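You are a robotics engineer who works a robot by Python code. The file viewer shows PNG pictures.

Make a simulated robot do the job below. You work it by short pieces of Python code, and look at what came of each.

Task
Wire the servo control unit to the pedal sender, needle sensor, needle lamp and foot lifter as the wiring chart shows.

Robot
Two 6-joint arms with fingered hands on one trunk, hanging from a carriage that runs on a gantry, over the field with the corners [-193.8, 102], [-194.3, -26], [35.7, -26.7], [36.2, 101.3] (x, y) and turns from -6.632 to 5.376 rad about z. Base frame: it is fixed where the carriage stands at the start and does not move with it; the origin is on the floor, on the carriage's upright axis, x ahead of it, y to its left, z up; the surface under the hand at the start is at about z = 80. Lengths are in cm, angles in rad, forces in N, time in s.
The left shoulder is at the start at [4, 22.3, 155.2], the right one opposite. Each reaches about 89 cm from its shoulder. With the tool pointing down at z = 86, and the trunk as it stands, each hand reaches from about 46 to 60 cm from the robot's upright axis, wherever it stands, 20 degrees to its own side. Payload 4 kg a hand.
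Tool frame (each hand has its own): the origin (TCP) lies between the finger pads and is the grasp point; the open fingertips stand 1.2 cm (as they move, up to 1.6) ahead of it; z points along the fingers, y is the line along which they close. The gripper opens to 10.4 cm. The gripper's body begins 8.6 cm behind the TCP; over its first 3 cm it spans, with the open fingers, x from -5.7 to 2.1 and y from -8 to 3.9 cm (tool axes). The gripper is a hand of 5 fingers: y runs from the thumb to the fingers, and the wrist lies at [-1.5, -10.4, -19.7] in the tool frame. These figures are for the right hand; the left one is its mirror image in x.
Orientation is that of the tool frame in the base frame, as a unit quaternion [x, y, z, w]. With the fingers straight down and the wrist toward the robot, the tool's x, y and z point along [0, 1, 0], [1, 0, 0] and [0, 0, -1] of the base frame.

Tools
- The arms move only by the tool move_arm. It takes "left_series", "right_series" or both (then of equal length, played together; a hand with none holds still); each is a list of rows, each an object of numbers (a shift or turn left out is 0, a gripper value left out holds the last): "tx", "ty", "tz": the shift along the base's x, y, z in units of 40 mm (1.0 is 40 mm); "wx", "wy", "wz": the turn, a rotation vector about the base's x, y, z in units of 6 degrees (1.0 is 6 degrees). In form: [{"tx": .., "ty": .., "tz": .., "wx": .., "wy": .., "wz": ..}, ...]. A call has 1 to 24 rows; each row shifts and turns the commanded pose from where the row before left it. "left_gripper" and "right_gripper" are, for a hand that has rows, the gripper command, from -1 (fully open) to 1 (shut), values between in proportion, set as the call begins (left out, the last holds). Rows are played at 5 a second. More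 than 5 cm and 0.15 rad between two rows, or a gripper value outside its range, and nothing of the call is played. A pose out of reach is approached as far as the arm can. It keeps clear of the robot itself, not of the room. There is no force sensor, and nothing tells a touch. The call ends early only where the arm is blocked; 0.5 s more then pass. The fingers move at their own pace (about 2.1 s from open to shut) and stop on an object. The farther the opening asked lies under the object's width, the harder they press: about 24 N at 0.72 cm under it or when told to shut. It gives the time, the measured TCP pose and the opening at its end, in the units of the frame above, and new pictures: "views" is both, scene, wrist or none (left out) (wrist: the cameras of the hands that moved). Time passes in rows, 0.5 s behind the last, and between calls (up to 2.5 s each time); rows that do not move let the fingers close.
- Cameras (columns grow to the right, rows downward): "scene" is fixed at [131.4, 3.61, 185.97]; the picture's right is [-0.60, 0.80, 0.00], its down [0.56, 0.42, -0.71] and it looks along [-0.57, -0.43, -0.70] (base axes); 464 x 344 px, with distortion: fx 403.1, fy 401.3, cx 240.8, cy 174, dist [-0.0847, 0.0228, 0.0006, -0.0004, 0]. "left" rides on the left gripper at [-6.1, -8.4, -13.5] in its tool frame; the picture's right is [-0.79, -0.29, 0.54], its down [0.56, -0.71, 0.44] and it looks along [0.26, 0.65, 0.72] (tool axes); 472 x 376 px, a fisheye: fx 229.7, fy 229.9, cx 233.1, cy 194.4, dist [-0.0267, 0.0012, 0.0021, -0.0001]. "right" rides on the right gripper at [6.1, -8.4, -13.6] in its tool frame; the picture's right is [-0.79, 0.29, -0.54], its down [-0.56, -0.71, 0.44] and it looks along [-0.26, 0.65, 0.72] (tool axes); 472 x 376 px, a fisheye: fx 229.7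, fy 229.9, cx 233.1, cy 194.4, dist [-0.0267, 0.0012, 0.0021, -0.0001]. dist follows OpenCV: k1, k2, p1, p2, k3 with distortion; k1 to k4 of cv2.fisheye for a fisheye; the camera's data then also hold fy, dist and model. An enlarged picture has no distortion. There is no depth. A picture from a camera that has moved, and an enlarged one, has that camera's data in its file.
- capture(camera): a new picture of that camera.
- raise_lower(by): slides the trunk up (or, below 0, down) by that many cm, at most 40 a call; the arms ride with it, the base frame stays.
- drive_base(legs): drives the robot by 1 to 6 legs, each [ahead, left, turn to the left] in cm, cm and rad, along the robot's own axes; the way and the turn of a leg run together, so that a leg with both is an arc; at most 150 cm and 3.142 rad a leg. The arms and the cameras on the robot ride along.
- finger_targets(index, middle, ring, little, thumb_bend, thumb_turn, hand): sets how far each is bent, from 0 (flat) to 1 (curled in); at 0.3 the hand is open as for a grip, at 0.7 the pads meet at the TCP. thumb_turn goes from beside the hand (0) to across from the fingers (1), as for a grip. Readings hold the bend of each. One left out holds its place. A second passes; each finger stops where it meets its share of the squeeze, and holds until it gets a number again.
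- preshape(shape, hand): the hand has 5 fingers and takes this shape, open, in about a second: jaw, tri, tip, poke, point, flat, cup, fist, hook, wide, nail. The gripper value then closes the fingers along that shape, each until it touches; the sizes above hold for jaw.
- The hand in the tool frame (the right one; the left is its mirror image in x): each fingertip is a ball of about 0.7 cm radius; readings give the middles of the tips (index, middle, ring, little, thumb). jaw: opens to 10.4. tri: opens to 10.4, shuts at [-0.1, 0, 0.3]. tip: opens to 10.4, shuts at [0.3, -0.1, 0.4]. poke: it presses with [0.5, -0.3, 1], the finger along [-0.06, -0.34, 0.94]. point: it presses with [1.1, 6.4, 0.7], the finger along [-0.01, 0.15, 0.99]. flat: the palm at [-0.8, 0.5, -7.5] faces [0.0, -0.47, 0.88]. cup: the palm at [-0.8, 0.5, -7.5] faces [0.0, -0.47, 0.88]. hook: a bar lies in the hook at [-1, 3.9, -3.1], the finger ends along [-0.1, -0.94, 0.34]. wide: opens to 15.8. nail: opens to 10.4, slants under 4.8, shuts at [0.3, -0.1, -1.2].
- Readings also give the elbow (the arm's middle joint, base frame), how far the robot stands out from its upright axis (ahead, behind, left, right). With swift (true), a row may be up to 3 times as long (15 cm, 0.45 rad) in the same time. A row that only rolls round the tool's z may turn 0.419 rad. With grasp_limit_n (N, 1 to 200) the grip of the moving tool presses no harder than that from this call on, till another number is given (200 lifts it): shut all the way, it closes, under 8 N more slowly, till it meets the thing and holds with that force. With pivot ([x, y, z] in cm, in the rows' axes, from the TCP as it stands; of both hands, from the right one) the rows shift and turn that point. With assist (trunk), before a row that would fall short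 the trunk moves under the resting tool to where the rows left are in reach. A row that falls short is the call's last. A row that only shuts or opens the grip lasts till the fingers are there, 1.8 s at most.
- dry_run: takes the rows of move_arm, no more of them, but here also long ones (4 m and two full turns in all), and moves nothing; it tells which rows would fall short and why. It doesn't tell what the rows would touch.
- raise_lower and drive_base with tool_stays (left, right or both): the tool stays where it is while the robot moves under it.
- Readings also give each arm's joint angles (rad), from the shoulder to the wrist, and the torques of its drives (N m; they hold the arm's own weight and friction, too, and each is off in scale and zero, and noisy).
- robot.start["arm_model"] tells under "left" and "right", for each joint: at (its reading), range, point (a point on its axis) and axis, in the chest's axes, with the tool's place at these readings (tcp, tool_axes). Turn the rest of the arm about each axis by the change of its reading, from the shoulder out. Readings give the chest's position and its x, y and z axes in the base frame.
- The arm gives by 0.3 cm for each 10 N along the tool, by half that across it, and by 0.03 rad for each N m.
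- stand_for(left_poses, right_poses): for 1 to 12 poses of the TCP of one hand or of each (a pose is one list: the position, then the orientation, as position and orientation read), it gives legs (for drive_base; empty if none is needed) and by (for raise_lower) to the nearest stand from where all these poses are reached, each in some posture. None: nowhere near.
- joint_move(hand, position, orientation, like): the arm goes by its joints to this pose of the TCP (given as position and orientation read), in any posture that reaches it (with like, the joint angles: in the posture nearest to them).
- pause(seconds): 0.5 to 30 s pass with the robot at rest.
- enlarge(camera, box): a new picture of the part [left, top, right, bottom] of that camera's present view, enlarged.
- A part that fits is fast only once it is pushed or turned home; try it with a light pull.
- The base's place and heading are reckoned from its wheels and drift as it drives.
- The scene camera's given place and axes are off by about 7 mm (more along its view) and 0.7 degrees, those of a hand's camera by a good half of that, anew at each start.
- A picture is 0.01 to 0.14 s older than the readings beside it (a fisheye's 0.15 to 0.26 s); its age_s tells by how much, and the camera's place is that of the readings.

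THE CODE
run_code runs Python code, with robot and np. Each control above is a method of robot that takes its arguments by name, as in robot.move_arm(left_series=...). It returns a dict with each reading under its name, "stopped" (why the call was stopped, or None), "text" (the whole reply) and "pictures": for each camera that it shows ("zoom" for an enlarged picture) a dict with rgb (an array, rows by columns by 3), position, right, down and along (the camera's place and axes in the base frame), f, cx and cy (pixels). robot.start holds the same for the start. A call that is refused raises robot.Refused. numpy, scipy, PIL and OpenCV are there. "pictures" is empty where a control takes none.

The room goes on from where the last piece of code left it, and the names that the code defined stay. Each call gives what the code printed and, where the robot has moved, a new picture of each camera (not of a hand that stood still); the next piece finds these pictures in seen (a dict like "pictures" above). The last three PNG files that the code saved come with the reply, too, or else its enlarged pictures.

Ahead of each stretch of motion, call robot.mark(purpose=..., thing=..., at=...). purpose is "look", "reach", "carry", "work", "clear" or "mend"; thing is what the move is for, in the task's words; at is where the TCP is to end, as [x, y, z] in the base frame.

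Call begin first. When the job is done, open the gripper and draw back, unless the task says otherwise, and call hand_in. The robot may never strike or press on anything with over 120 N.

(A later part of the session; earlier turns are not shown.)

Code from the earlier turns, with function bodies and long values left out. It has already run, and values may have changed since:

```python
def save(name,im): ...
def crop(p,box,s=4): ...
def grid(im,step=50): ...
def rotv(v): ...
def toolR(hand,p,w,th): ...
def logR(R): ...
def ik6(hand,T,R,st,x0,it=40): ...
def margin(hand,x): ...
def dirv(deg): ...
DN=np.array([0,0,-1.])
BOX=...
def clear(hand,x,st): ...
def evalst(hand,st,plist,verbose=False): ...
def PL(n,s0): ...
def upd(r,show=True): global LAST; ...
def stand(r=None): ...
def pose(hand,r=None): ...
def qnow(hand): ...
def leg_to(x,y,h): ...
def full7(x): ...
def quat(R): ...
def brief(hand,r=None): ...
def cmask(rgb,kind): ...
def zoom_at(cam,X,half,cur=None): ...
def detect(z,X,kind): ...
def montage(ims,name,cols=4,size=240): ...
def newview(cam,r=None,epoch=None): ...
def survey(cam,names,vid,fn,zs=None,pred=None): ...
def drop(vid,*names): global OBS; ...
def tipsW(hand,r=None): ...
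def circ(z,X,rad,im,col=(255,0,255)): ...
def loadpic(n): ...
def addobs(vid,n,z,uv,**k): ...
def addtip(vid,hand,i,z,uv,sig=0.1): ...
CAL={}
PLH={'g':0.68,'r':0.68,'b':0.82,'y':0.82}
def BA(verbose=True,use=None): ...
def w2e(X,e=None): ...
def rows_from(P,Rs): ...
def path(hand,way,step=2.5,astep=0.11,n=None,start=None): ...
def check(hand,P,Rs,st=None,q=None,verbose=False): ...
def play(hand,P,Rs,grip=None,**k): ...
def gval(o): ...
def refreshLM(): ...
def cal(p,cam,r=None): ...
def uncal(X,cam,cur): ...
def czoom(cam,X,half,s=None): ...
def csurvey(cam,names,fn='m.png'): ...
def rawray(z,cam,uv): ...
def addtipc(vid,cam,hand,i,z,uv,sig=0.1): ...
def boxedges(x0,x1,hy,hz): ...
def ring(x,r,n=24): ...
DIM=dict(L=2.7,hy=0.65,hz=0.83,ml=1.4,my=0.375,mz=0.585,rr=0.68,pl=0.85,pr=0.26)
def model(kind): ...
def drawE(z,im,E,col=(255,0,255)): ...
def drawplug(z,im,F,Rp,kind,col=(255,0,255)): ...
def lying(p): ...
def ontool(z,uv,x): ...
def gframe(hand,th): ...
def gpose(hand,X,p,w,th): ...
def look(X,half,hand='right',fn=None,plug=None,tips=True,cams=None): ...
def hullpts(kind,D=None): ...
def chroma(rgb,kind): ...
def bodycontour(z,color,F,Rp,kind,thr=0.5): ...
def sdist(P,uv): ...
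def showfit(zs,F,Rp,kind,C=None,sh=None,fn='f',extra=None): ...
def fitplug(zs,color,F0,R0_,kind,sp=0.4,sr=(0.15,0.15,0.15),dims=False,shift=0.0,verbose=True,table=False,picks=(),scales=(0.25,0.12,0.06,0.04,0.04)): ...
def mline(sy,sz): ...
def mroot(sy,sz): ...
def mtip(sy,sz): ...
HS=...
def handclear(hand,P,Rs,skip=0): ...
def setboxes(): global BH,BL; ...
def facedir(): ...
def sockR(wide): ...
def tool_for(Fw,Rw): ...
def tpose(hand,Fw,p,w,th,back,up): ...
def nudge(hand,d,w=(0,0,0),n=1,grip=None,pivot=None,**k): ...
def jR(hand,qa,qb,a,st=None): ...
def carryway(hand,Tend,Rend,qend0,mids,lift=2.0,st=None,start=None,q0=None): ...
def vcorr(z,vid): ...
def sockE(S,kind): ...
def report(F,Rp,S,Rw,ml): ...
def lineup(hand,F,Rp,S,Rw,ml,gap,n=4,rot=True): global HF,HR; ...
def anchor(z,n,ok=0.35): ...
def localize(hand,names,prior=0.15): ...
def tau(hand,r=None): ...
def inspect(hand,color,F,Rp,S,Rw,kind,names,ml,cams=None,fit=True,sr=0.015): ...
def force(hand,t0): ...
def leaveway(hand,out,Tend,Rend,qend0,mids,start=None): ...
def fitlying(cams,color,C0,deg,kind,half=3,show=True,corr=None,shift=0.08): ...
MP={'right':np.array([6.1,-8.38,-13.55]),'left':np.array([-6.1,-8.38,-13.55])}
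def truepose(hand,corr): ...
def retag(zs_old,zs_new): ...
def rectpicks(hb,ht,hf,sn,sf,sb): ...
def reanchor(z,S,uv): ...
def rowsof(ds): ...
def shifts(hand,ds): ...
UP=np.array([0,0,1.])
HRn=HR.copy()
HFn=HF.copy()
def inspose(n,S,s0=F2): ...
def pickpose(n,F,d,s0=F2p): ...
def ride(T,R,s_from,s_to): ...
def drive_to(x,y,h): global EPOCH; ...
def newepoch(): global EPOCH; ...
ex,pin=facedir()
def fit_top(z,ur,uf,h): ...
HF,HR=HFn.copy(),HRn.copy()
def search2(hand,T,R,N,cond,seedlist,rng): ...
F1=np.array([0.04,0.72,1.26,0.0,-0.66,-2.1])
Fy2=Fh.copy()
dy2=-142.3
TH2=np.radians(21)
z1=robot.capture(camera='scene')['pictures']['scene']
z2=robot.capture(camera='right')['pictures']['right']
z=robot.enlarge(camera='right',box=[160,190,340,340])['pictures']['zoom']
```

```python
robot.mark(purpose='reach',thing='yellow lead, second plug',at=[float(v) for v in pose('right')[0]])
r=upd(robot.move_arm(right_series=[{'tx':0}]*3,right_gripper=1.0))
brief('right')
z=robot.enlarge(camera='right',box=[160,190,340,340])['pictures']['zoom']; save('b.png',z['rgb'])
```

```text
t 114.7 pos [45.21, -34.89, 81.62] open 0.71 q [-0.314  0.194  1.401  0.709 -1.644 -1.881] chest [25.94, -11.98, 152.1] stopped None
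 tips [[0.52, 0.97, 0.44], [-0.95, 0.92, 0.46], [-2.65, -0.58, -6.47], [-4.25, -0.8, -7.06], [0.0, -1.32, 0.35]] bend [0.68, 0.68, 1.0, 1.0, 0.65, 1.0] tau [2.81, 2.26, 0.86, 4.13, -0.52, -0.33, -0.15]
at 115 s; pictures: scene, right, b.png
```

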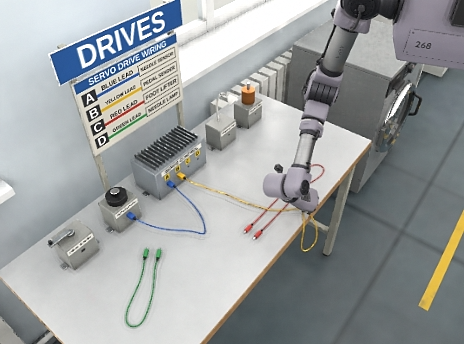

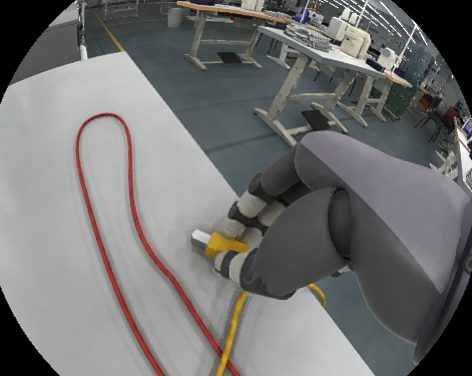

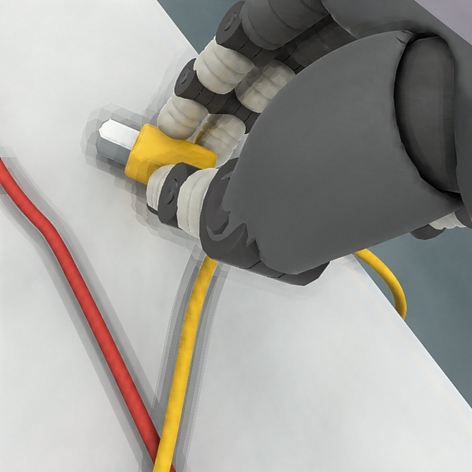

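```python
T,R=pose('right')
Fy,dy=fitlying(['right'],'yellow',Fy2-dirv(dy2)*1.39,dy2,'rect',shift=0.01)
Rp=lying(dirv(dy))
print('in hand',R.T@(Fy-T),R.T@Rp, toolR('right',[1,0,0],DN,TH2).T)
print(pose('left')[0],qnow('left'))
S=w2e(CAL['L']['ped']);print(S,ex,pin)
for st in([34,-24.5,0.37,128],[34,-24.5,0.37,131],[34,-24.5,0.37,135],[35,-25,0.37,131]):
    print(st,evalst('right',np.array(st,float),inspose('ped',S,F1),True))
```

```text
fit F [ 43.928 -36.238  80.993] axis [-0.641 -0.767  0.001] wide [-0.003  0.004  1.   ] drot [ 0.3 -0.  12.4] sd [0.02 0.03 0.03] [0.5 0.4 1.2] shift [ 0. -0.] inl [0.25] 
front [ 43.928 -36.238  80.993] yaw -129.9
in hand [ 1.489 -0.278  1.249] [[ 0.911 -0.197  0.361]
 [-0.212 -0.977  0.001]
 [ 0.353 -0.078 -0.933]] [[ 0.934  0.     0.358]
 [ 0.    -1.     0.   ]
 [ 0.358  0.    -0.934]]
[ 66.01  49.03 104.9 ] [ 0.37   0.354  1.34   0.389 -1.079 -0.091]
[104.603 -76.066  85.421] [ 1.    -0.003  0.   ] [-0.003 -1.     0.   ]
   ped [-0.053  0.723  1.261 -0.082 -0.628 -2.03 ] 6.3 4.0 ns {'sh': [46.0, -44.0, 128.0], 'el': [56.0, -64.0, 102.0], 'fe': [85.0, -62.0, 91.0], 'wr': [87.0, -66.0, 96.0]}
   pedp [-0.032  0.643  1.364 -0.155 -0.747 -2.041] 7.0 6.9 table {'sh': [46.0, -44.0, 128.0], 'el': [55.0, -62.0, 100.0], 'fe': [85.0, -57.0, 92.0], 'wr': [87.0, -61.0, 96.0]}
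[34, -24.5, 0.37, 128] 0.4023953599448416
   ped [-0.004  0.664  1.136 -0.153 -0.54  -2.026] 5.2 4.0 ns {'sh': [46.0, -44.0, 131.0], 'el': [56.0, -63.0, 104.0], 'fe': [85.0, -62.0, 91.0], 'wr': [87.0, -66.0, 96.0]}
   pedp [ 0.001  0.591  1.247 -0.224 -0.659 -2.023] 6.1 6.8 table {'sh': [46.0, -44.0, 131.0], 'el': [56.0, -61.0, 102.0], 'fe': [85.0, -57.0, 92.0], 'wr': [87.0, -61.0, 96.0]}
[34, -24.5, 0.37, 131] 0.4030277554025443
   ped [ 0.076  0.595  0.925 -0.289 -0.397 -1.967] 3.5 4.0 ns {'sh': [46.0, -44.0, 135.0], 'el': [58.0, -60.0, 107.0], 'fe': [84.0, -62.0, 91.0], 'wr': [87.0, -66.0, 96.0]}
   pedp [ 0.059  0.532  1.061 -0.343 -0.525 -1.96 ] 4.6 6.7 table {'sh': [46.0, -44.0, 135.0], 'el': [57.0, -58.0, 106.0], 'fe': [84.0, -57.0, 92.0], 'wr': [87.0, -61.0, 96.0]}
[34, -24.5, 0.37, 135] 0.29423898665947085
   ped [-0.049  0.668  1.188 -0.172 -0.561 -1.986] 5.4 4.0 ns {'sh': [47.0, -44.0, 131.0], 'el': [56.0, -64.0, 104.0], 'fe': [84.0, -62.0, 91.0], 'wr': [87.0, -66.0, 96.0]}
   pedp [-0.036  0.591  1.294 -0.238 -0.679 -1.997] 6.2 6.8 table {'sh': [47.0, -44.0, 131.0], 'el': [56.0, -62.0, 102.0], 'fe': [84.0, -57.0, 92.0], 'wr': [87.0, -61.0, 96.0]}
[35, -25, 0.37, 131] 0.4022414252659584
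at 115 s; pictures: f0.png
```

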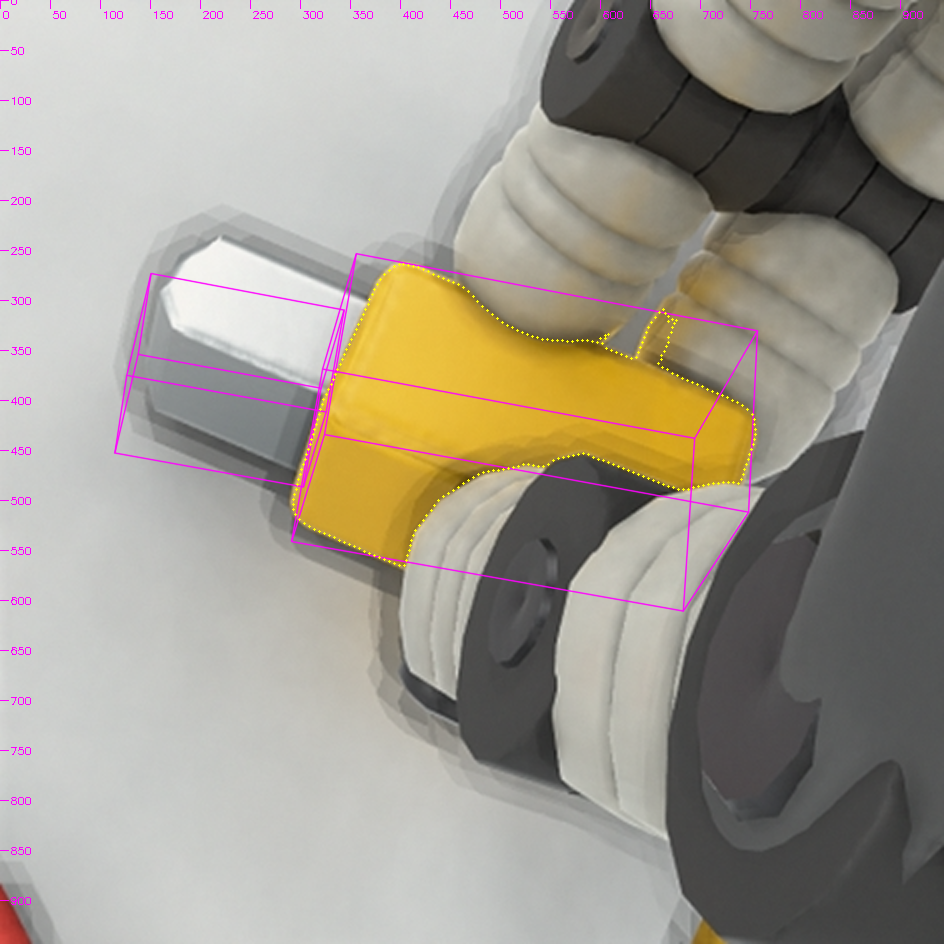

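```python
z=czoom('right',Fy2-dirv(dy2)*1.0,3,2)
F0=Fy2.copy();F0[2]=CAL['tz']+PLH['y']
z=czoom('right',F0-dirv(dy2)*1.0,3,2)
pk=[(0,p,*mline(-1,1)) for p in[(230,241),(365,300)]]+[(0,p,*mline(1,1)) for p in[(185,330),(320,390)]]+[(0,p,*mline(1,-1)) for p in[(155,421),(295,484)]]
F,Rp,C,sh,D=fitplug([z],'yellow',F0,lying(dirv(dy2)),'rect',table=True,sr=(0.03,0.03,0.05),sp=0.3,shift=0.01,picks=pk,scales=(0.2,0.1,0.06,0.04,0.04))
showfit([z],F,Rp,'rect',C,sh)
T,R=pose('right');print('in hand',R.T@(F-T),R.T@Rp)
```

```text
fit F [ 43.917 -36.142  80.997] axis [-0.793 -0.61  -0.001] wide [-0.06   0.076  0.995] drot [ 5.6  0.1 -0.1] sd [0.02 0.02 0.03] [0.7 0.5 0.5] shift [ 0. -0.] inl [0.29] 
in hand [ 1.444 -0.196  1.227] [[ 0.932  0.04   0.36 ]
 [ 0.005 -0.995  0.098]
 [ 0.362 -0.09  -0.928]]
at 115 s; pictures: f0.png
```

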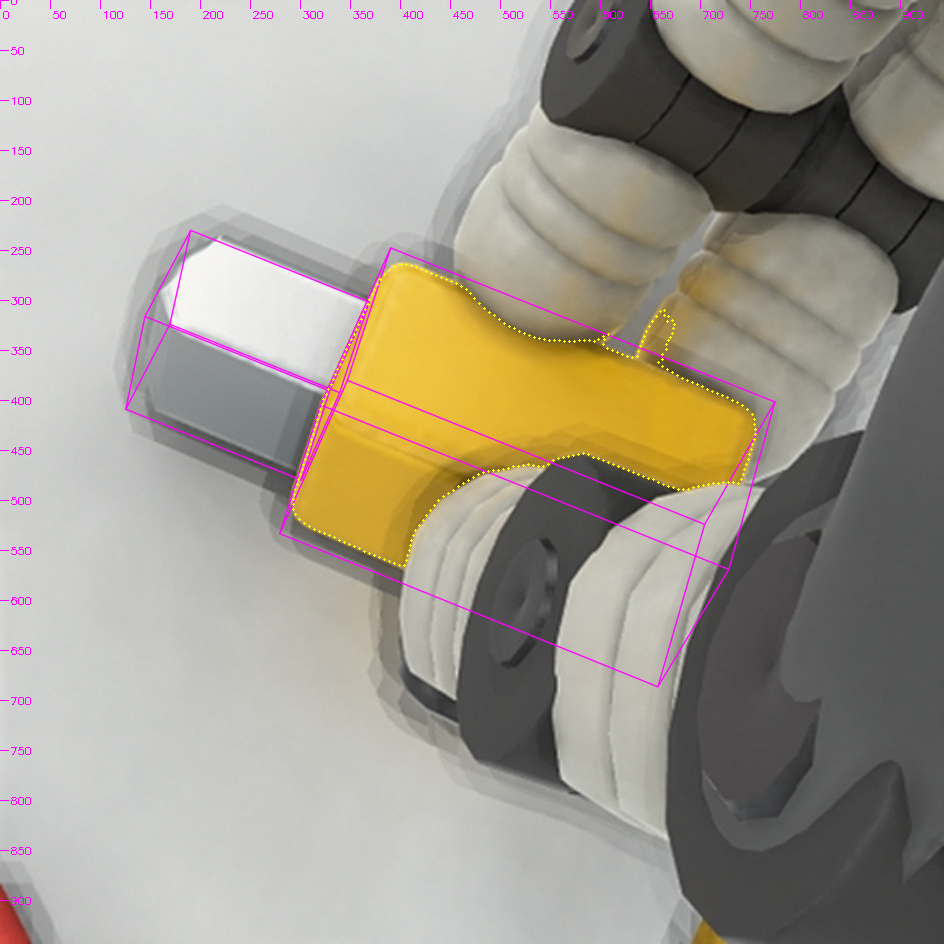

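```python
HF=np.array([1.42,-0.17,1.25]);HRm=R.T@Rp;HR=HRm@rotv([-np.radians(2.5),0,0]);print(HR)
stN=np.array([34.5,-24.8,0.37,131.]);st0=np.array(stand());print(st0)
for d in(14,12,10,7,4):
    Tp,Rp_=tool_for(S-d*pin+1.0*UP,sockR(-ex));q,s=ik6('right',Tp,Rp_,stN,F1);print(d,Tp,q,s,margin('right',q),clear('right',q,stN),handclear('right',[Tp],[Rp_]))
Tp,Rp_=tool_for(S-12*pin+1.5*UP,sockR(-ex))
Te,Re=ride(Tp,Rp_,stN,st0);print(Te)
way=carryway('right',Te,Re,F1,[(0.12,[48,-34,93]),(0.45,[66,-34,103]),(0.8,[86,-40,107.5])],lift=2.5)
P,Rs=path('right',way);q=check('right',P,Rs,verbose=True);print(handclear('right',P,Rs))
```

```text
[[ 0.932  0.024  0.361]
 [ 0.005 -0.998  0.055]
 [ 0.362 -0.049 -0.931]]
[ 25.94  -11.98    0.368 152.1  ]
14 [103.994 -60.288  86.279] [ 0.051  0.407  1.401 -0.3   -0.859 -2.172] 7.3768555308141 0.8081808458328081 (np.float64(8.466287042730684), 'table', np.int64(15)) [(2.1, 'table', 1)]
12 [103.988 -62.288  86.279] [ 0.033  0.453  1.393 -0.259 -0.835 -2.163] 7.334147487492421 0.8385408542797701 (np.float64(8.444193063012179), 'table', np.int64(15)) [(2.1, 'table', 1)]
10 [103.981 -64.288  86.279] [ 0.016  0.498  1.381 -0.219 -0.808 -2.155] 7.264249232445131 0.8469387917883777 (np.float64(8.422525445230988), 'table', np.int64(15)) [(2.1, 'table', 1)]
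7 [103.972 -67.288  86.279] [-0.009  0.562  1.355 -0.161 -0.762 -2.144] 7.100874483580606 0.8580515440638434 (np.float64(8.394585054583587), 'table', np.int64(15)) [(2.1, 'table', 1)]
4 [103.962 -70.288  86.279] [-0.03   0.623  1.32  -0.104 -0.71  -2.138] 6.859257368936095 0.8642280751354554 (np.float64(8.381515416580555), 'table', np.int64(15)) [(2.1, 'table', 1)]
[ 95.367 -49.581 107.879]
[ 45.2 -34.9  81.6] [-0.312  0.192  1.399  0.705 -1.641 -1.883] 10.3 (np.float64(10.937421956870534), 'table', np.int64(17))
[ 45.2 -34.9  82.9] [-0.34   0.202  1.47   0.719 -1.672 -1.851] 10.7 (np.float64(12.241673264239036), 'table', np.int64(17))
[ 45.2 -34.9  84.3] [-0.37   0.213  1.548  0.73  -1.701 -1.816] 10.5 (np.float64(13.708065002940767), 'table', np.int64(17))
[ 45.4 -34.8  85.9] [-0.411  0.216  1.649  0.713 -1.72  -1.779] 9.9 (np.float64(15.60579113531217), 'table', np.int64(17))
[ 45.7 -34.6  87.7] [-0.445  0.216  1.747  0.692 -1.743 -1.743] 9.2 (np.float64(17.675602545344542), 'table', np.int64(17))
[ 46.3 -34.4  89.5] [-0.47   0.214  1.84   0.666 -1.771 -1.709] 8.5 (np.float64(19.821066316673065), 'table', np.int64(17))
[ 47.1 -34.1  91.3] [-0.486  0.21   1.922  0.635 -1.8   -1.682] 7.9 (np.float64(21.911020844152926), 'table', np.int64(17))
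[ 47.9 -34.   92.9] [-0.496  0.205  1.991  0.602 -1.826 -1.664] 7.3 (np.float64(23.779685984091966), 'table', np.int64(17))
[ 48.9 -34.   94.2] [-0.5    0.192  2.048  0.546 -1.848 -1.666] 6.8 (np.float64(25.47450453255517), 'table', np.int64(17))
[ 50.3 -34.   95.6] [-0.49   0.176  2.093  0.487 -1.872 -1.678] 6.4 (np.float64(27.10387000899591), 'table', np.int64(17))
[ 52.1 -34.   96.9] [-0.469  0.161  2.127  0.426 -1.897 -1.696] 6.1 (np.float64(27.730772247771455), 'shade', np.int64(6))
[ 54.1 -34.   98.1] [-0.437  0.146  2.148  0.364 -1.919 -1.722] 5.9 (np.float64(28.174128236685505), 'shade', np.int64(6))
[ 56.3 -34.   99.3] [-0.397  0.132  2.158  0.301 -1.936 -1.755] 5.8 (np.float64(28.68528143333362), 'shade', np.int64(6))
[ 58.7 -34.  100.3] [-0.352  0.119  2.156  0.238 -1.946 -1.793] 5.8 (np.float64(29.283997362457235), 'shade', np.int64(6))
[ 61.2 -34.  101.3] [-0.305  0.107  2.146  0.174 -1.945 -1.835] 6.0 (np.float64(29.97027089811281), 'shade', np.int64(6))
[ 63.6 -34.  102.2] [-0.26   0.095  2.128  0.11  -1.933 -1.88 ] 6.2 (np.float64(30.697207006122838), 'shade', np.int64(6))
[ 65.9 -34.  103. ] [-0.221  0.083  2.107  0.048 -1.908 -1.924] 6.6 (np.float64(31.418287408763995), 'shade', np.int64(6))
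[ 68.2 -34.1 103.7] [-0.183  0.073  2.08  -0.015 -1.879 -1.976] 7.0 (np.float64(31.67318313648707), 'table', np.int64(6))
[ 70.5 -34.4 104.4] [-0.149  0.077  2.05  -0.062 -1.841 -2.019] 7.3 (np.float64(31.58882653808446), 'table', np.int64(6))
[ 72.9 -34.9 105.1] [-0.118  0.09   2.018 -0.097 -1.796 -2.054] 7.7 (np.float64(31.57779780739024), 'table', np.int64(6))
[ 75.3 -35.6 105.7] [-0.091  0.11   1.983 -0.122 -1.744 -2.084] 8.1 (np.float64(31.631835481295738), 'table', np.int64(6))
[ 77.6 -36.3 106.2] [-0.068  0.135  1.946 -0.14  -1.686 -2.108] 8.5 (np.float64(31.74336375058469), 'table', np.int64(6))
[ 79.8 -37.2 106.7] [-0.048  0.162  1.908 -0.154 -1.622 -2.128] 8.8 (np.float64(31.30883476699369), 'shade', np.int64(6))
[ 82.  -38.1 107. ] [-0.032  0.19   1.867 -0.167 -1.553 -2.144] 9.1 (np.float64(30.84518549235291), 'shade', np.int64(6))
[ 83.9 -39.  107.3] [-0.02   0.216  1.824 -0.179 -1.478 -2.157] 9.3 (np.float64(30.38629002686507), 'shade', np.int64(6))
[ 85.7 -39.9 107.5] [-0.011  0.241  1.78  -0.193 -1.401 -2.166] 9.4 (np.float64(29.953114987216956), 'shade', np.int64(6))
[ 87.4 -40.8 107.6] [-0.002  0.266  1.734 -0.204 -1.33  -2.176] 9.5 (np.float64(29.56622332168245), 'shade', np.int64(6))
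[ 88.9 -42.  107.7] [ 0.006  0.295  1.688 -0.211 -1.259 -2.182] 9.4 (np.float64(29.068454189857086), 'shade', np.int64(6))
[ 90.2 -43.2 107.7] [ 0.01   0.326  1.642 -0.215 -1.188 -2.185] 9.3 (np.float64(28.527094708857405), 'shade', np.int64(6))
[ 91.5 -44.6 107.8] [ 0.014  0.357  1.597 -0.219 -1.117 -2.186] 9.0 (np.float64(28.008038966038363), 'shade', np.int64(6))
[ 92.6 -45.9 107.8] [ 0.017  0.387  1.55  -0.224 -1.047 -2.184] 8.7 (np.float64(27.55534220294168), 'shade', np.int64(6))
[ 93.7 -47.2 107.9] [ 0.021  0.414  1.503 -0.23  -0.978 -2.18 ] 8.3 (np.float64(27.193095630344835), 'shade', np.int64(6))
[ 94.6 -48.4 107.9] [ 0.025  0.438  1.457 -0.239 -0.912 -2.175] 7.9 (np.float64(26.928788649272263), 'shade', np.int64(6))
[ 95.4 -49.6 107.9] [ 0.03   0.459  1.411 -0.249 -0.85  -2.168] 7.5 (np.float64(26.757509071138387), 'shade', np.int64(6))
rows 33 margin 0.06 sv 5.8 clear 10.9 table max dq 0.10 end q [ 0.03   0.459  1.411 -0.249 -0.85  -2.168]
[(2.7, 'table', 5), (4.0, 'table', 5), (5.4, 'table', 5), (7.0, 'table', 5), (8.7, 'table', 5), (10.5, 'table', 5), (12.2, 'table', 5), (13.8, 'table', 5), (15.0, 'table', 4), (16.2, 'table', 4), (17.3, 'table', 4), (18.4, 'table', 4), (19.4, 'table', 4), (20.2, 'table', 4), (21.0, 'table', 4), (21.7, 'table', 4), (22.2, 'table', 4), (22.7, 'table', 4), (23.2, 'table', 4), (23.6, 'table', 4), (23.9, 'table', 4), (24.2, 'table', 4), (24.4, 'table', 4), (24.6, 'table', 4), (24.6, 'table', 4), (24.6, 'table', 4), (24.5, 'table', 4), (24.4, 'table', 4), (24.3, 'table', 4), (24.2, 'table', 4), (24.1, 'table', 4), (24.0, 'table', 4), (23.9, 'table', 1), (23.7, 'table', 1)]
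at 115 s; pictures: none, as the robot has not moved
```

```python
way=carryway('right',Te,Re,F1,[(0.2,[50,-35,91.5]),(0.58,[68,-35,100.5]),(0.86,[86,-40.5,106.5])],lift=2.5)
P,Rs=path('right',way);q=check('right',P,Rs)
if q is not None:
    robot.mark(purpose='carry',thing='yellow plug to the pedal sender',at=[float(v) for v in Tp])
    k=15
    r=play('right',P[:k+1],Rs[:k+1]);brief('right')
    z=robot.enlarge(camera='scene',box=[130,110,350,275])['pictures']['zoom']; save('a.png',z['rgb'])
```

```text
rows 32 margin 0.25 sv 7.2 clear 10.9 table max dq 0.11 end q [ 0.03   0.459  1.411 -0.249 -0.85  -2.168]
t 118.1 pos [66.43, -35.24, 100.0] open 0.68 q [-0.309  0.021  2.03  -0.138 -1.637 -2.033] chest [25.94, -11.99, 152.09] stopped None
 tips [[0.52, 0.97, 0.44], [-0.95, 0.92, 0.46], [-2.66, -0.5, -6.5], [-4.25, -0.8, -7.06], [0.0, -1.32, 0.35]] bend [0.68, 0.69, 1.0, 1.0, 0.65, 1.0] tau [4.34, -0.29, 0.93, 6.06, -1.18, 0.18, -0.12]
at 118 s; pictures: scene, right, a.png
```

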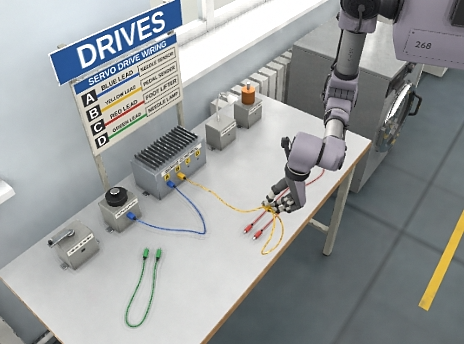

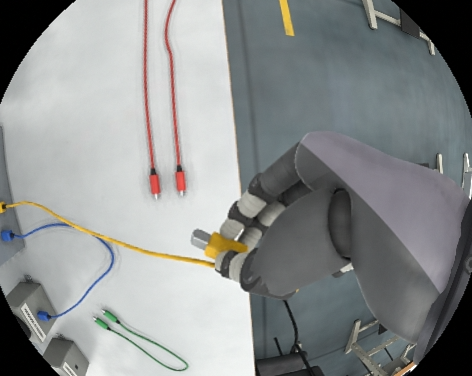

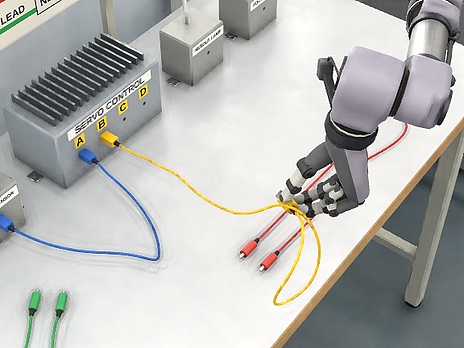

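```python
z=robot.enlarge(camera='scene',box=[240,180,320,260])['pictures']['zoom']; save('a.png',crop(z,[0,0,z['rgb'].shape[1],z['rgb'].shape[0]],2)['rgb'])
z=robot.enlarge(camera='right',box=[160,190,340,340])['pictures']['zoom']; save('b.png',z['rgb'])
z=robot.enlarge(camera='scene',box=[255,190,300,225])['pictures']['zoom']; save('c.png',crop(z,[0,0,z['rgb'].shape[1],z['rgb'].shape[0]],2)['rgb'])
```

```text
at 119 s; pictures: a.png, b.png, c.png
```

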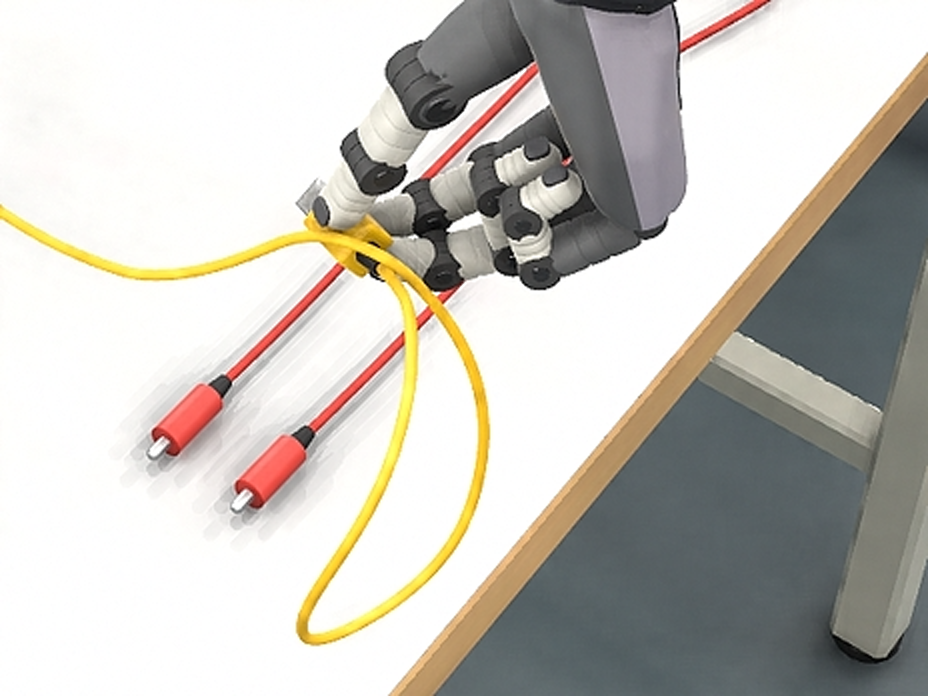

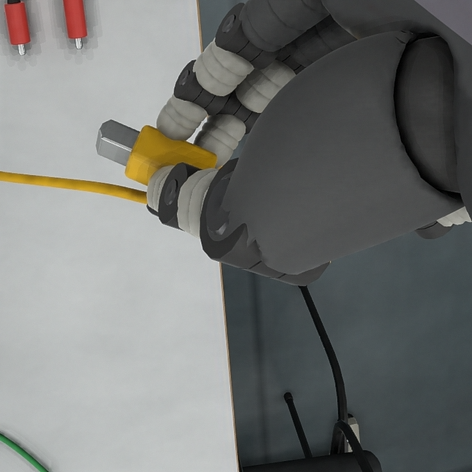

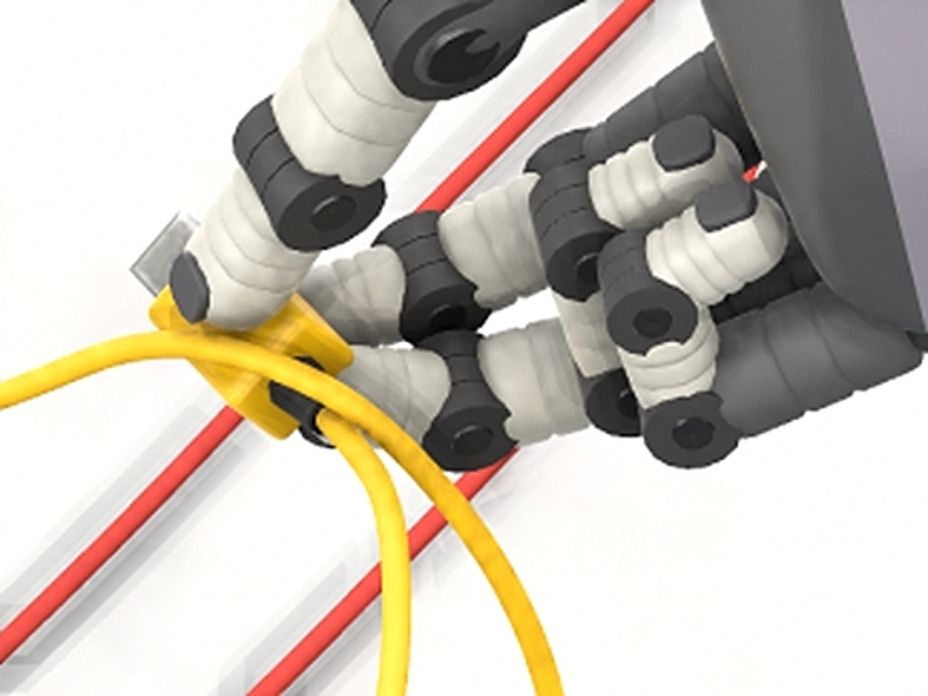

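```python
P2,Rs2=path('right',[(P[24],Rs[24]),(Te,Re)]);q=check('right',P2,Rs2)
if q is not None:
    r=play('right',P2,Rs2);brief('right')
    z=czoom('scene',pose('right')[0]+[-5,0,-6],16,2); save('a.png',z['rgb'])
    z=czoom('scene',pose('right')[0],5,2); save('b.png',z['rgb'])
```

```text
rows 17 margin 0.37 sv 7.5 clear 26.7 shade max dq 0.07 end q [ 0.03   0.459  1.412 -0.25  -0.851 -2.169]
t 122.6 pos [95.36, -49.37, 107.78] open 0.55 q [ 0.033  0.452  1.408 -0.257 -0.852 -2.169] chest [25.94, -11.98, 152.09] stopped None
 tips [[0.52, 0.97, 0.44], [-0.95, 0.92, 0.46], [-2.71, -0.38, -6.53], [-4.29, -0.74, -7.01], [0.0, -1.32, 0.35]] bend [0.68, 0.68, 1.0, 1.0, 0.65, 1.0] tau [11.42, 5.9, 0.92, 5.7, -1.36, 0.72, -0.12]
at 123 s; pictures: scene, right, a.png, b.png
```

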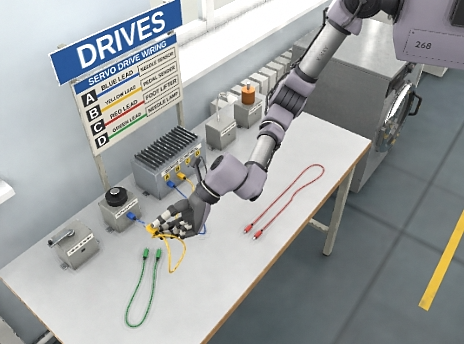

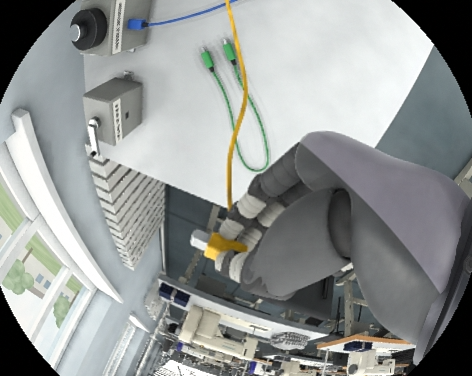

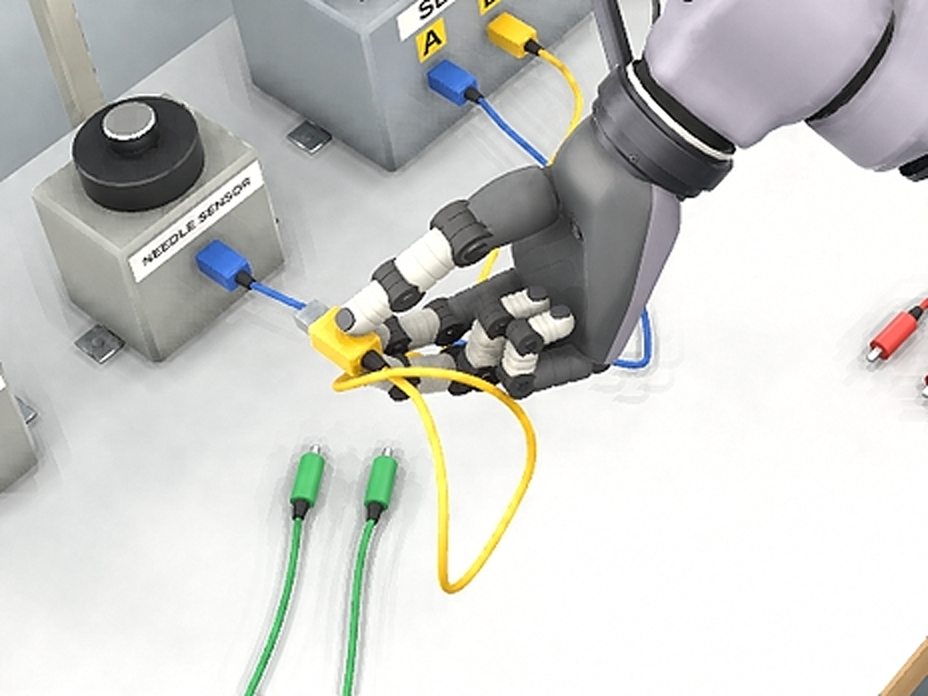

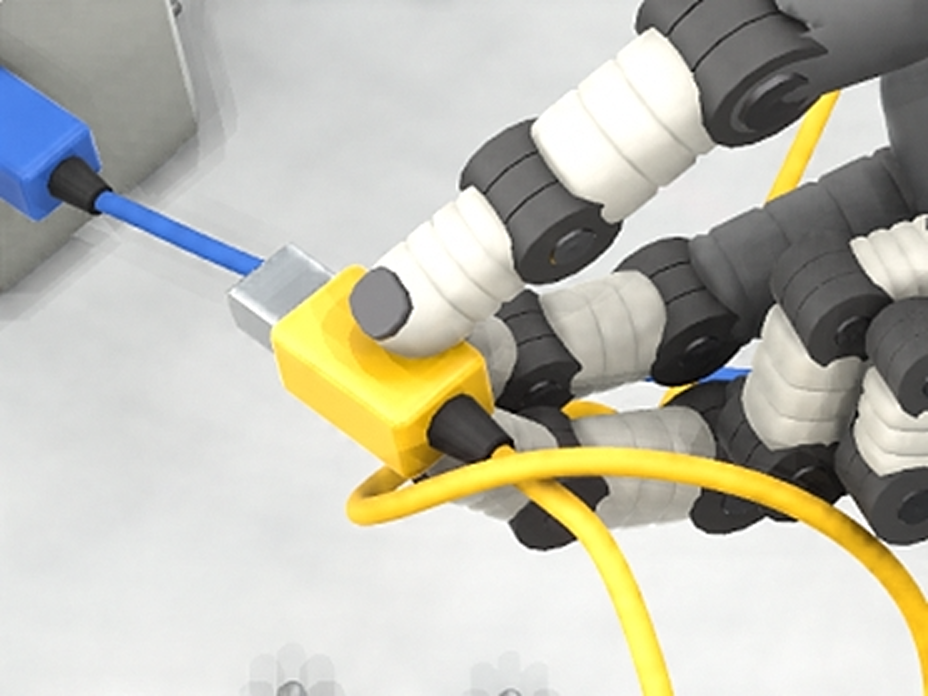

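```python
print(HS); print(BOX)
for d in(5,3,0,-1.2):
    Tq,Rq=tool_for(S-d*pin,sockR(-ex));print(d,Tq,'cam',Tq+Rq@MP['right'],handclear('right',[Tq],[Rq]));print((Tq+HS[:,:3]@Rq.T).round(1)) if d==0 else None
z=czoom('scene',np.array([86,-76,90.]),9,2); save('a.png',grid(z['rgb']))
z=czoom('scene',pose('right')[0]+pose('right')[1]@MP['right'],9,2); save('b.png',grid(z['rgb']))
```

```text
[[  1.3   3.2  -6.8   1.1]
 [ -1.    3.3  -6.8   1.1]
 [ -3.    3.1  -7.    1.1]
 [ -5.    2.6  -7.6   1.1]
 [ -1.    3.1  -3.    1. ]
 [ -3.    2.9  -3.5   1. ]
 [ -5.    2.5  -4.4   1. ]
 [  0.9   2.6  -2.9   1. ]
 [ -1.5   0.5 -10.    2.5]
 [  0.3  -4.   -5.    1.5]
 [  0.3  -5.5  -9.    2. ]
 [  6.1  -7.9 -13.6   1.3]]
{'table': ([-2, -96, 70], [128, -29.5, np.float64(80.12830347792828)]), 'ctl': ([np.float64(48.06895457346545), -89, 80], [np.float64(73.08680794358916), np.float64(-75.88561536807237), 94.8]), 'lampbox': ([np.float64(29.645568528520656), -85, 80], [np.float64(39.44556852852065), np.float64(-75.75382527877109), 90]), 'lamp': ([np.float64(32.045568528520654), np.float64(-81.75382527877109), 89], [np.float64(37.045568528520654), np.float64(-76.75382527877109), 105]), 'shade': ([np.float64(32.045568528520654), np.float64(-77.75382527877109), 99], [np.float64(37.045568528520654), np.float64(-70.75382527877109), 105]), 'lift': ([np.float64(11.597790642139957), -85, 80], [np.float64(21.39779064213996), np.float64(-75.7451325288183), 90]), 'coil': ([np.float64(13.497790642139957), np.float64(-82.7451325288183), 89], [np.float64(19.497790642139957), np.float64(-76.7451325288183), 99]), 'ns': ([np.float64(81.6943646732714), -85, 80], [np.float64(91.4943646732714), np.float64(-75.97309446440748), 93]), 'ped': ([np.float64(99.70314614772124), -85, 80], [np.float64(109.50314614772125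), np.float64(-76.0659520952676), 92]), 'sign': ([37, -96, 80], [88, -90, 140]), 'wall': ([-100, -130, 0], [200, -97, 250]), 'washer': ([-70, -100, 0], [-6, -30, 90])}
5 [103.965 -69.288  85.279] cam [ 89.603 -69.979  94.46 ] [(1.1, 'table', 1)]
3 [103.959 -71.288  85.279] cam [ 89.597 -71.979  94.46 ] [(1.1, 'table', 1)]
0 [103.949 -74.288  85.279] cam [ 89.587 -74.979  94.46 ] [(0.1, 'ns', 11)]
[[ 97.  -73.   82.4]
 [ 97.8 -70.9  82.3]
 [ 98.4 -69.   82.5]
 [ 98.6 -66.9  82.9]
 [101.4 -72.3  82.3]
 [101.6 -70.2  82.5]
 [101.5 -68.   82.9]
 [100.8 -74.1  82.8]
 [ 95.2 -69.2  85.2]
 [ 99.4 -72.7  89.5]
 [ 95.8 -71.3  91.2]
 [ 89.5 -75.   94. ]]
-1.2 [103.945 -75.488  85.279] cam [ 89.584 -76.179  94.46 ] [(-0.3, 'ns', 11)]
at 124 s; pictures: a.png, b.png
```

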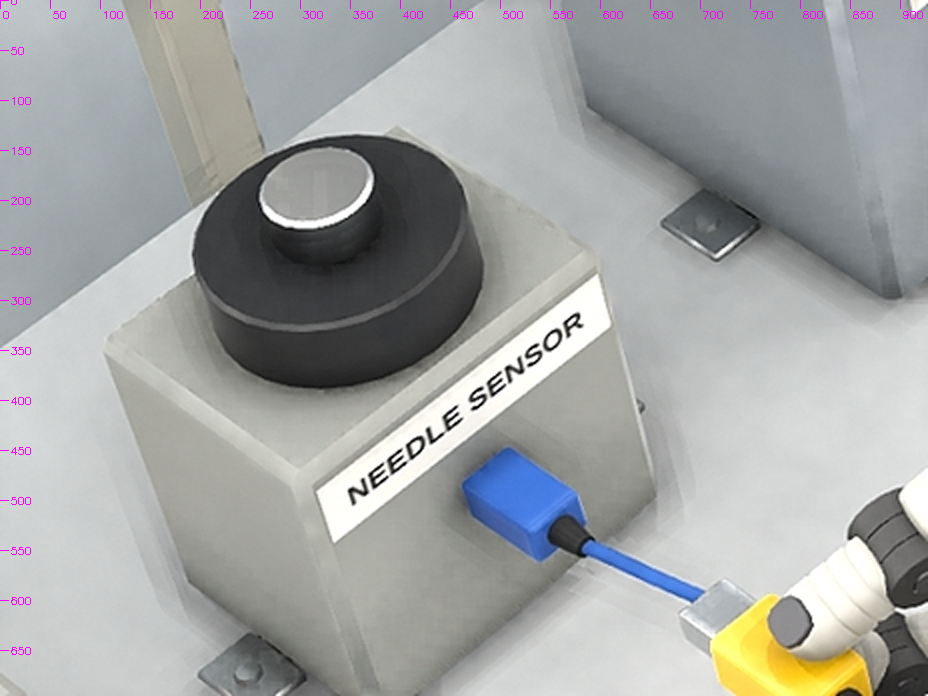

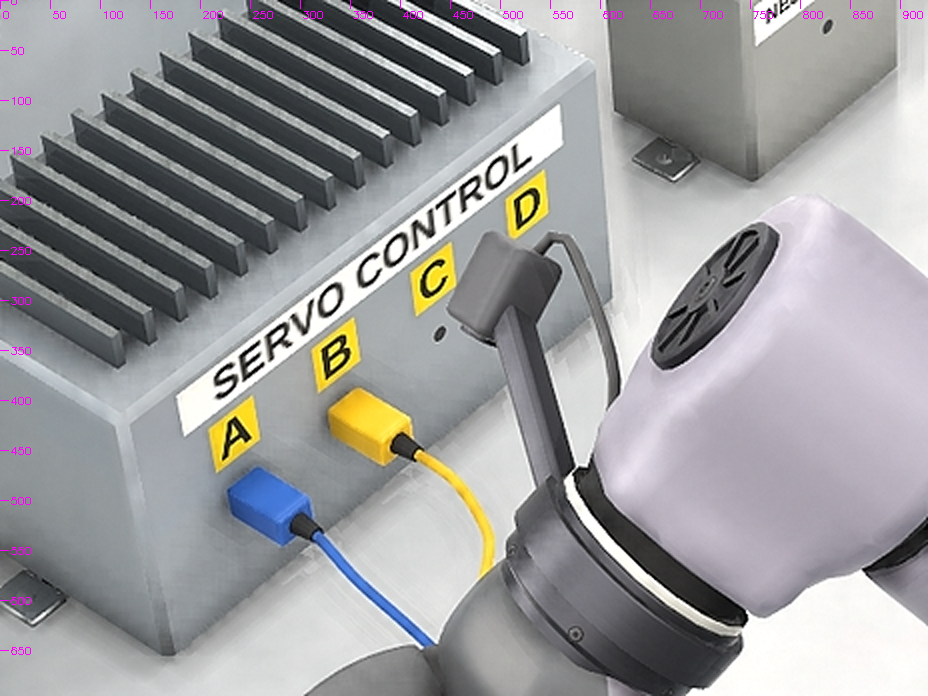

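```python
Tp,Rp_=tool_for(S-4.8*pin+1.2*UP,sockR(-ex))
Te,Re=ride(Tp,Rp_,stN,np.array(stand()))
P2,Rs2=path('right',[(Te,Re)]);q=check('right',P2,Rs2)
r=play('right',P2,Rs2)
drive_to(34.5,-24.8,0.37);brief('right');print(stand())
z=czoom('scene',pose('right')[0]+[-8,0,-12],18,2); save('a.png',z['rgb'])
```

```text
rows 4 margin 0.83 sv 7.0 clear 24.5 shade max dq 0.05 end q [-0.027  0.611  1.338 -0.115 -0.73  -2.139]
leg [  3.39 -15.05   0.  ]
(34.64, -24.65, 0.36825072334378056, 152.23) [34.85, -24.71, 0.366]
t 126.8 pos [103.98, -69.68, 107.58] open 0.54 q [-0.026  0.609  1.333 -0.12  -0.723 -2.131] chest [34.64, -24.65, 152.23] stopped None
 tips [[0.52, 0.97, 0.44], [-0.95, 0.92, 0.46], [-2.71, -0.38, -6.53], [-4.29, -0.74, -7.01], [0.01, -1.32, 0.25]] bend [0.68, 0.68, 1.0, 1.0, 0.65, 1.0] tau [10.18, 7.76, 0.85, 4.99, -1.22, 0.58, -0.14]
(34.64, -24.65, 0.36825072334378056, 152.23)
at 127 s; pictures: scene, right, left, a.png
```

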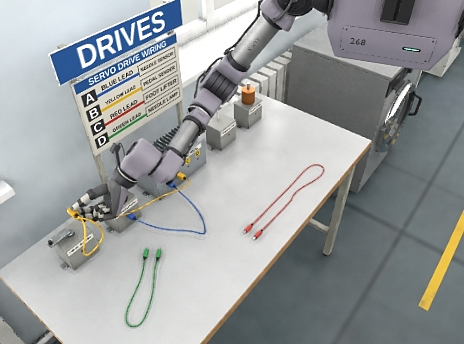

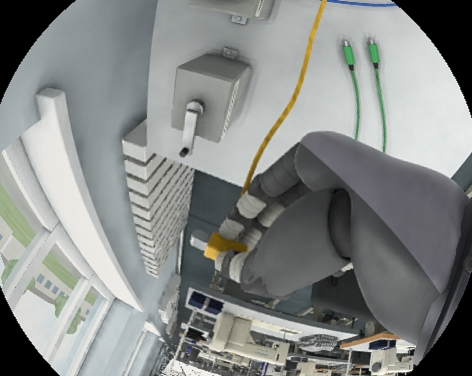

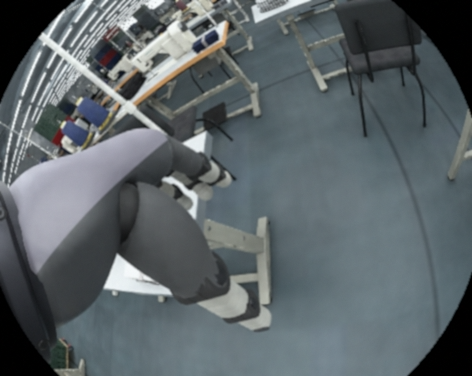

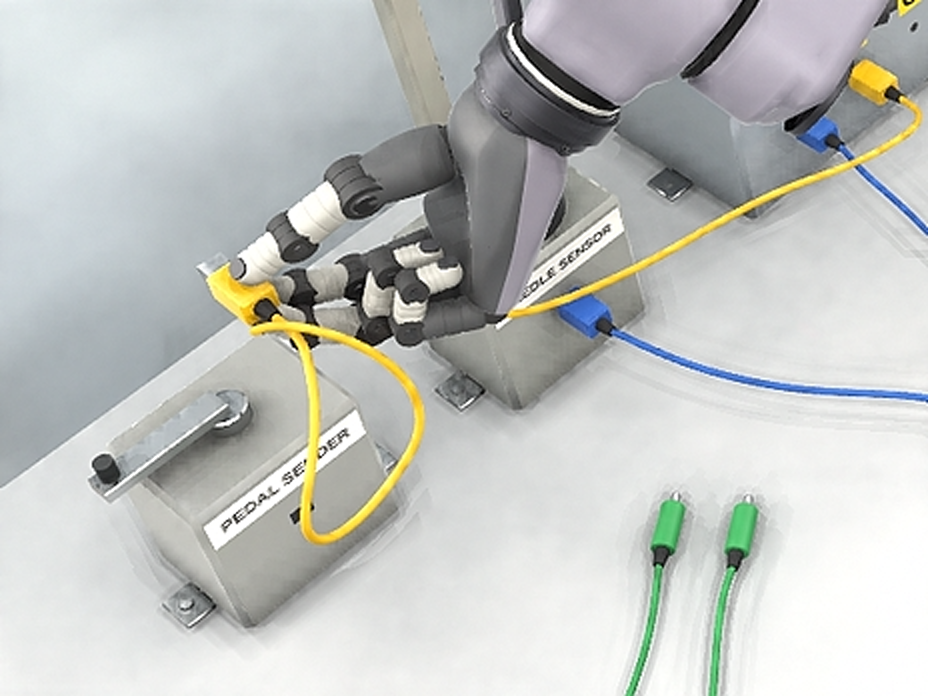

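```python
vid=csurvey('right',['ped','g1','g2']);BA(1);setboxes();ex,pin=facedir();S=w2e(CAL['L']['ped']);print(S,vid)
```

```text
cost 85.3 worst [(8, 'g1', 0.258), (3, 'tip4', 0.218), (1, 'tip4', 0.212), (0, 'tip0', 0.166), (0, 'g1', 0.138), (0, 'g2', 0.112), (0, 'tip4', 0.106), (1, 'tip0', 0.096)]
scene [-0.07  -0.276 -0.877] [-0.17   0.631  0.167] sd [0.359 0.415 0.354] [0.125 0.085 0.192]
right [-0.061  0.75   0.727] [ 0.261  0.02  -0.132] sd [0.058 0.068 0.072] [0.095 0.074 0.146]
left [-0. -0. -0.] [-0. -0. -0.] sd [0.35 0.35 0.35] [0.344 0.344 0.344]
drift [-1.651 -3.233  0.054] sd [0.32  0.352 0.005]
table 80.12 +- 0.07 socket z 85.44
[103.291 -76.534  85.435] 8
at 130 s; pictures: m.png
```

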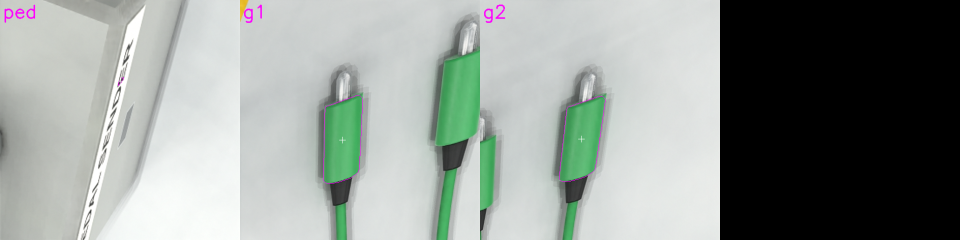

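```python
drop(vid,'ped');CAL['E'][-1]=CAL['E'][-2];BA(1);setboxes();ex,pin=facedir();S=w2e(CAL['L']['ped']);print(S)
zp=czoom('right',S,3,2);im=zp['rgb'].copy();drawE(zp,im,sockE(S,'rect'),(0,255,0));save('a.png',grid(im))
zs_=czoom('scene',pose('right')[0],3,2);im=zs_['rgb'].copy();T,R=pose('right');drawplug(zs_,im,T+R@HF,R@HR,'rect');circ(zs_,tipsW('right')[4],0.7,im,(0,200,200));save('b.png',grid(im))
```

```text
cost 34.6 worst [(3, 'tip4', 0.218), (1, 'tip4', 0.177), (0, 'tip0', 0.16), (0, 'g1', 0.111), (0, 'g2', 0.106), (1, 'tip0', 0.07), (0, 'tip0', 0.061), (0, 'tip4', 0.06)]
scene [ 0.061 -0.183 -0.288] [-0.058  0.549  0.239] sd [0.343 0.411 0.337] [0.122 0.085 0.191]
right [-0.085  0.792  0.707] [ 0.323  0.09  -0.197] sd [0.057 0.066 0.072] [0.094 0.074 0.145]
left [ 0. -0.  0.] [-0. -0. -0.] sd [0.35 0.35 0.35] [0.344 0.344 0.344]
drift [ 0.108 -0.014  0.   ] sd [0.366 0.469 0.008]
table 80.13 +- 0.07 socket z 85.42
[104.535 -76.077  85.422]
at 133 s; pictures: a.png, b.png
```

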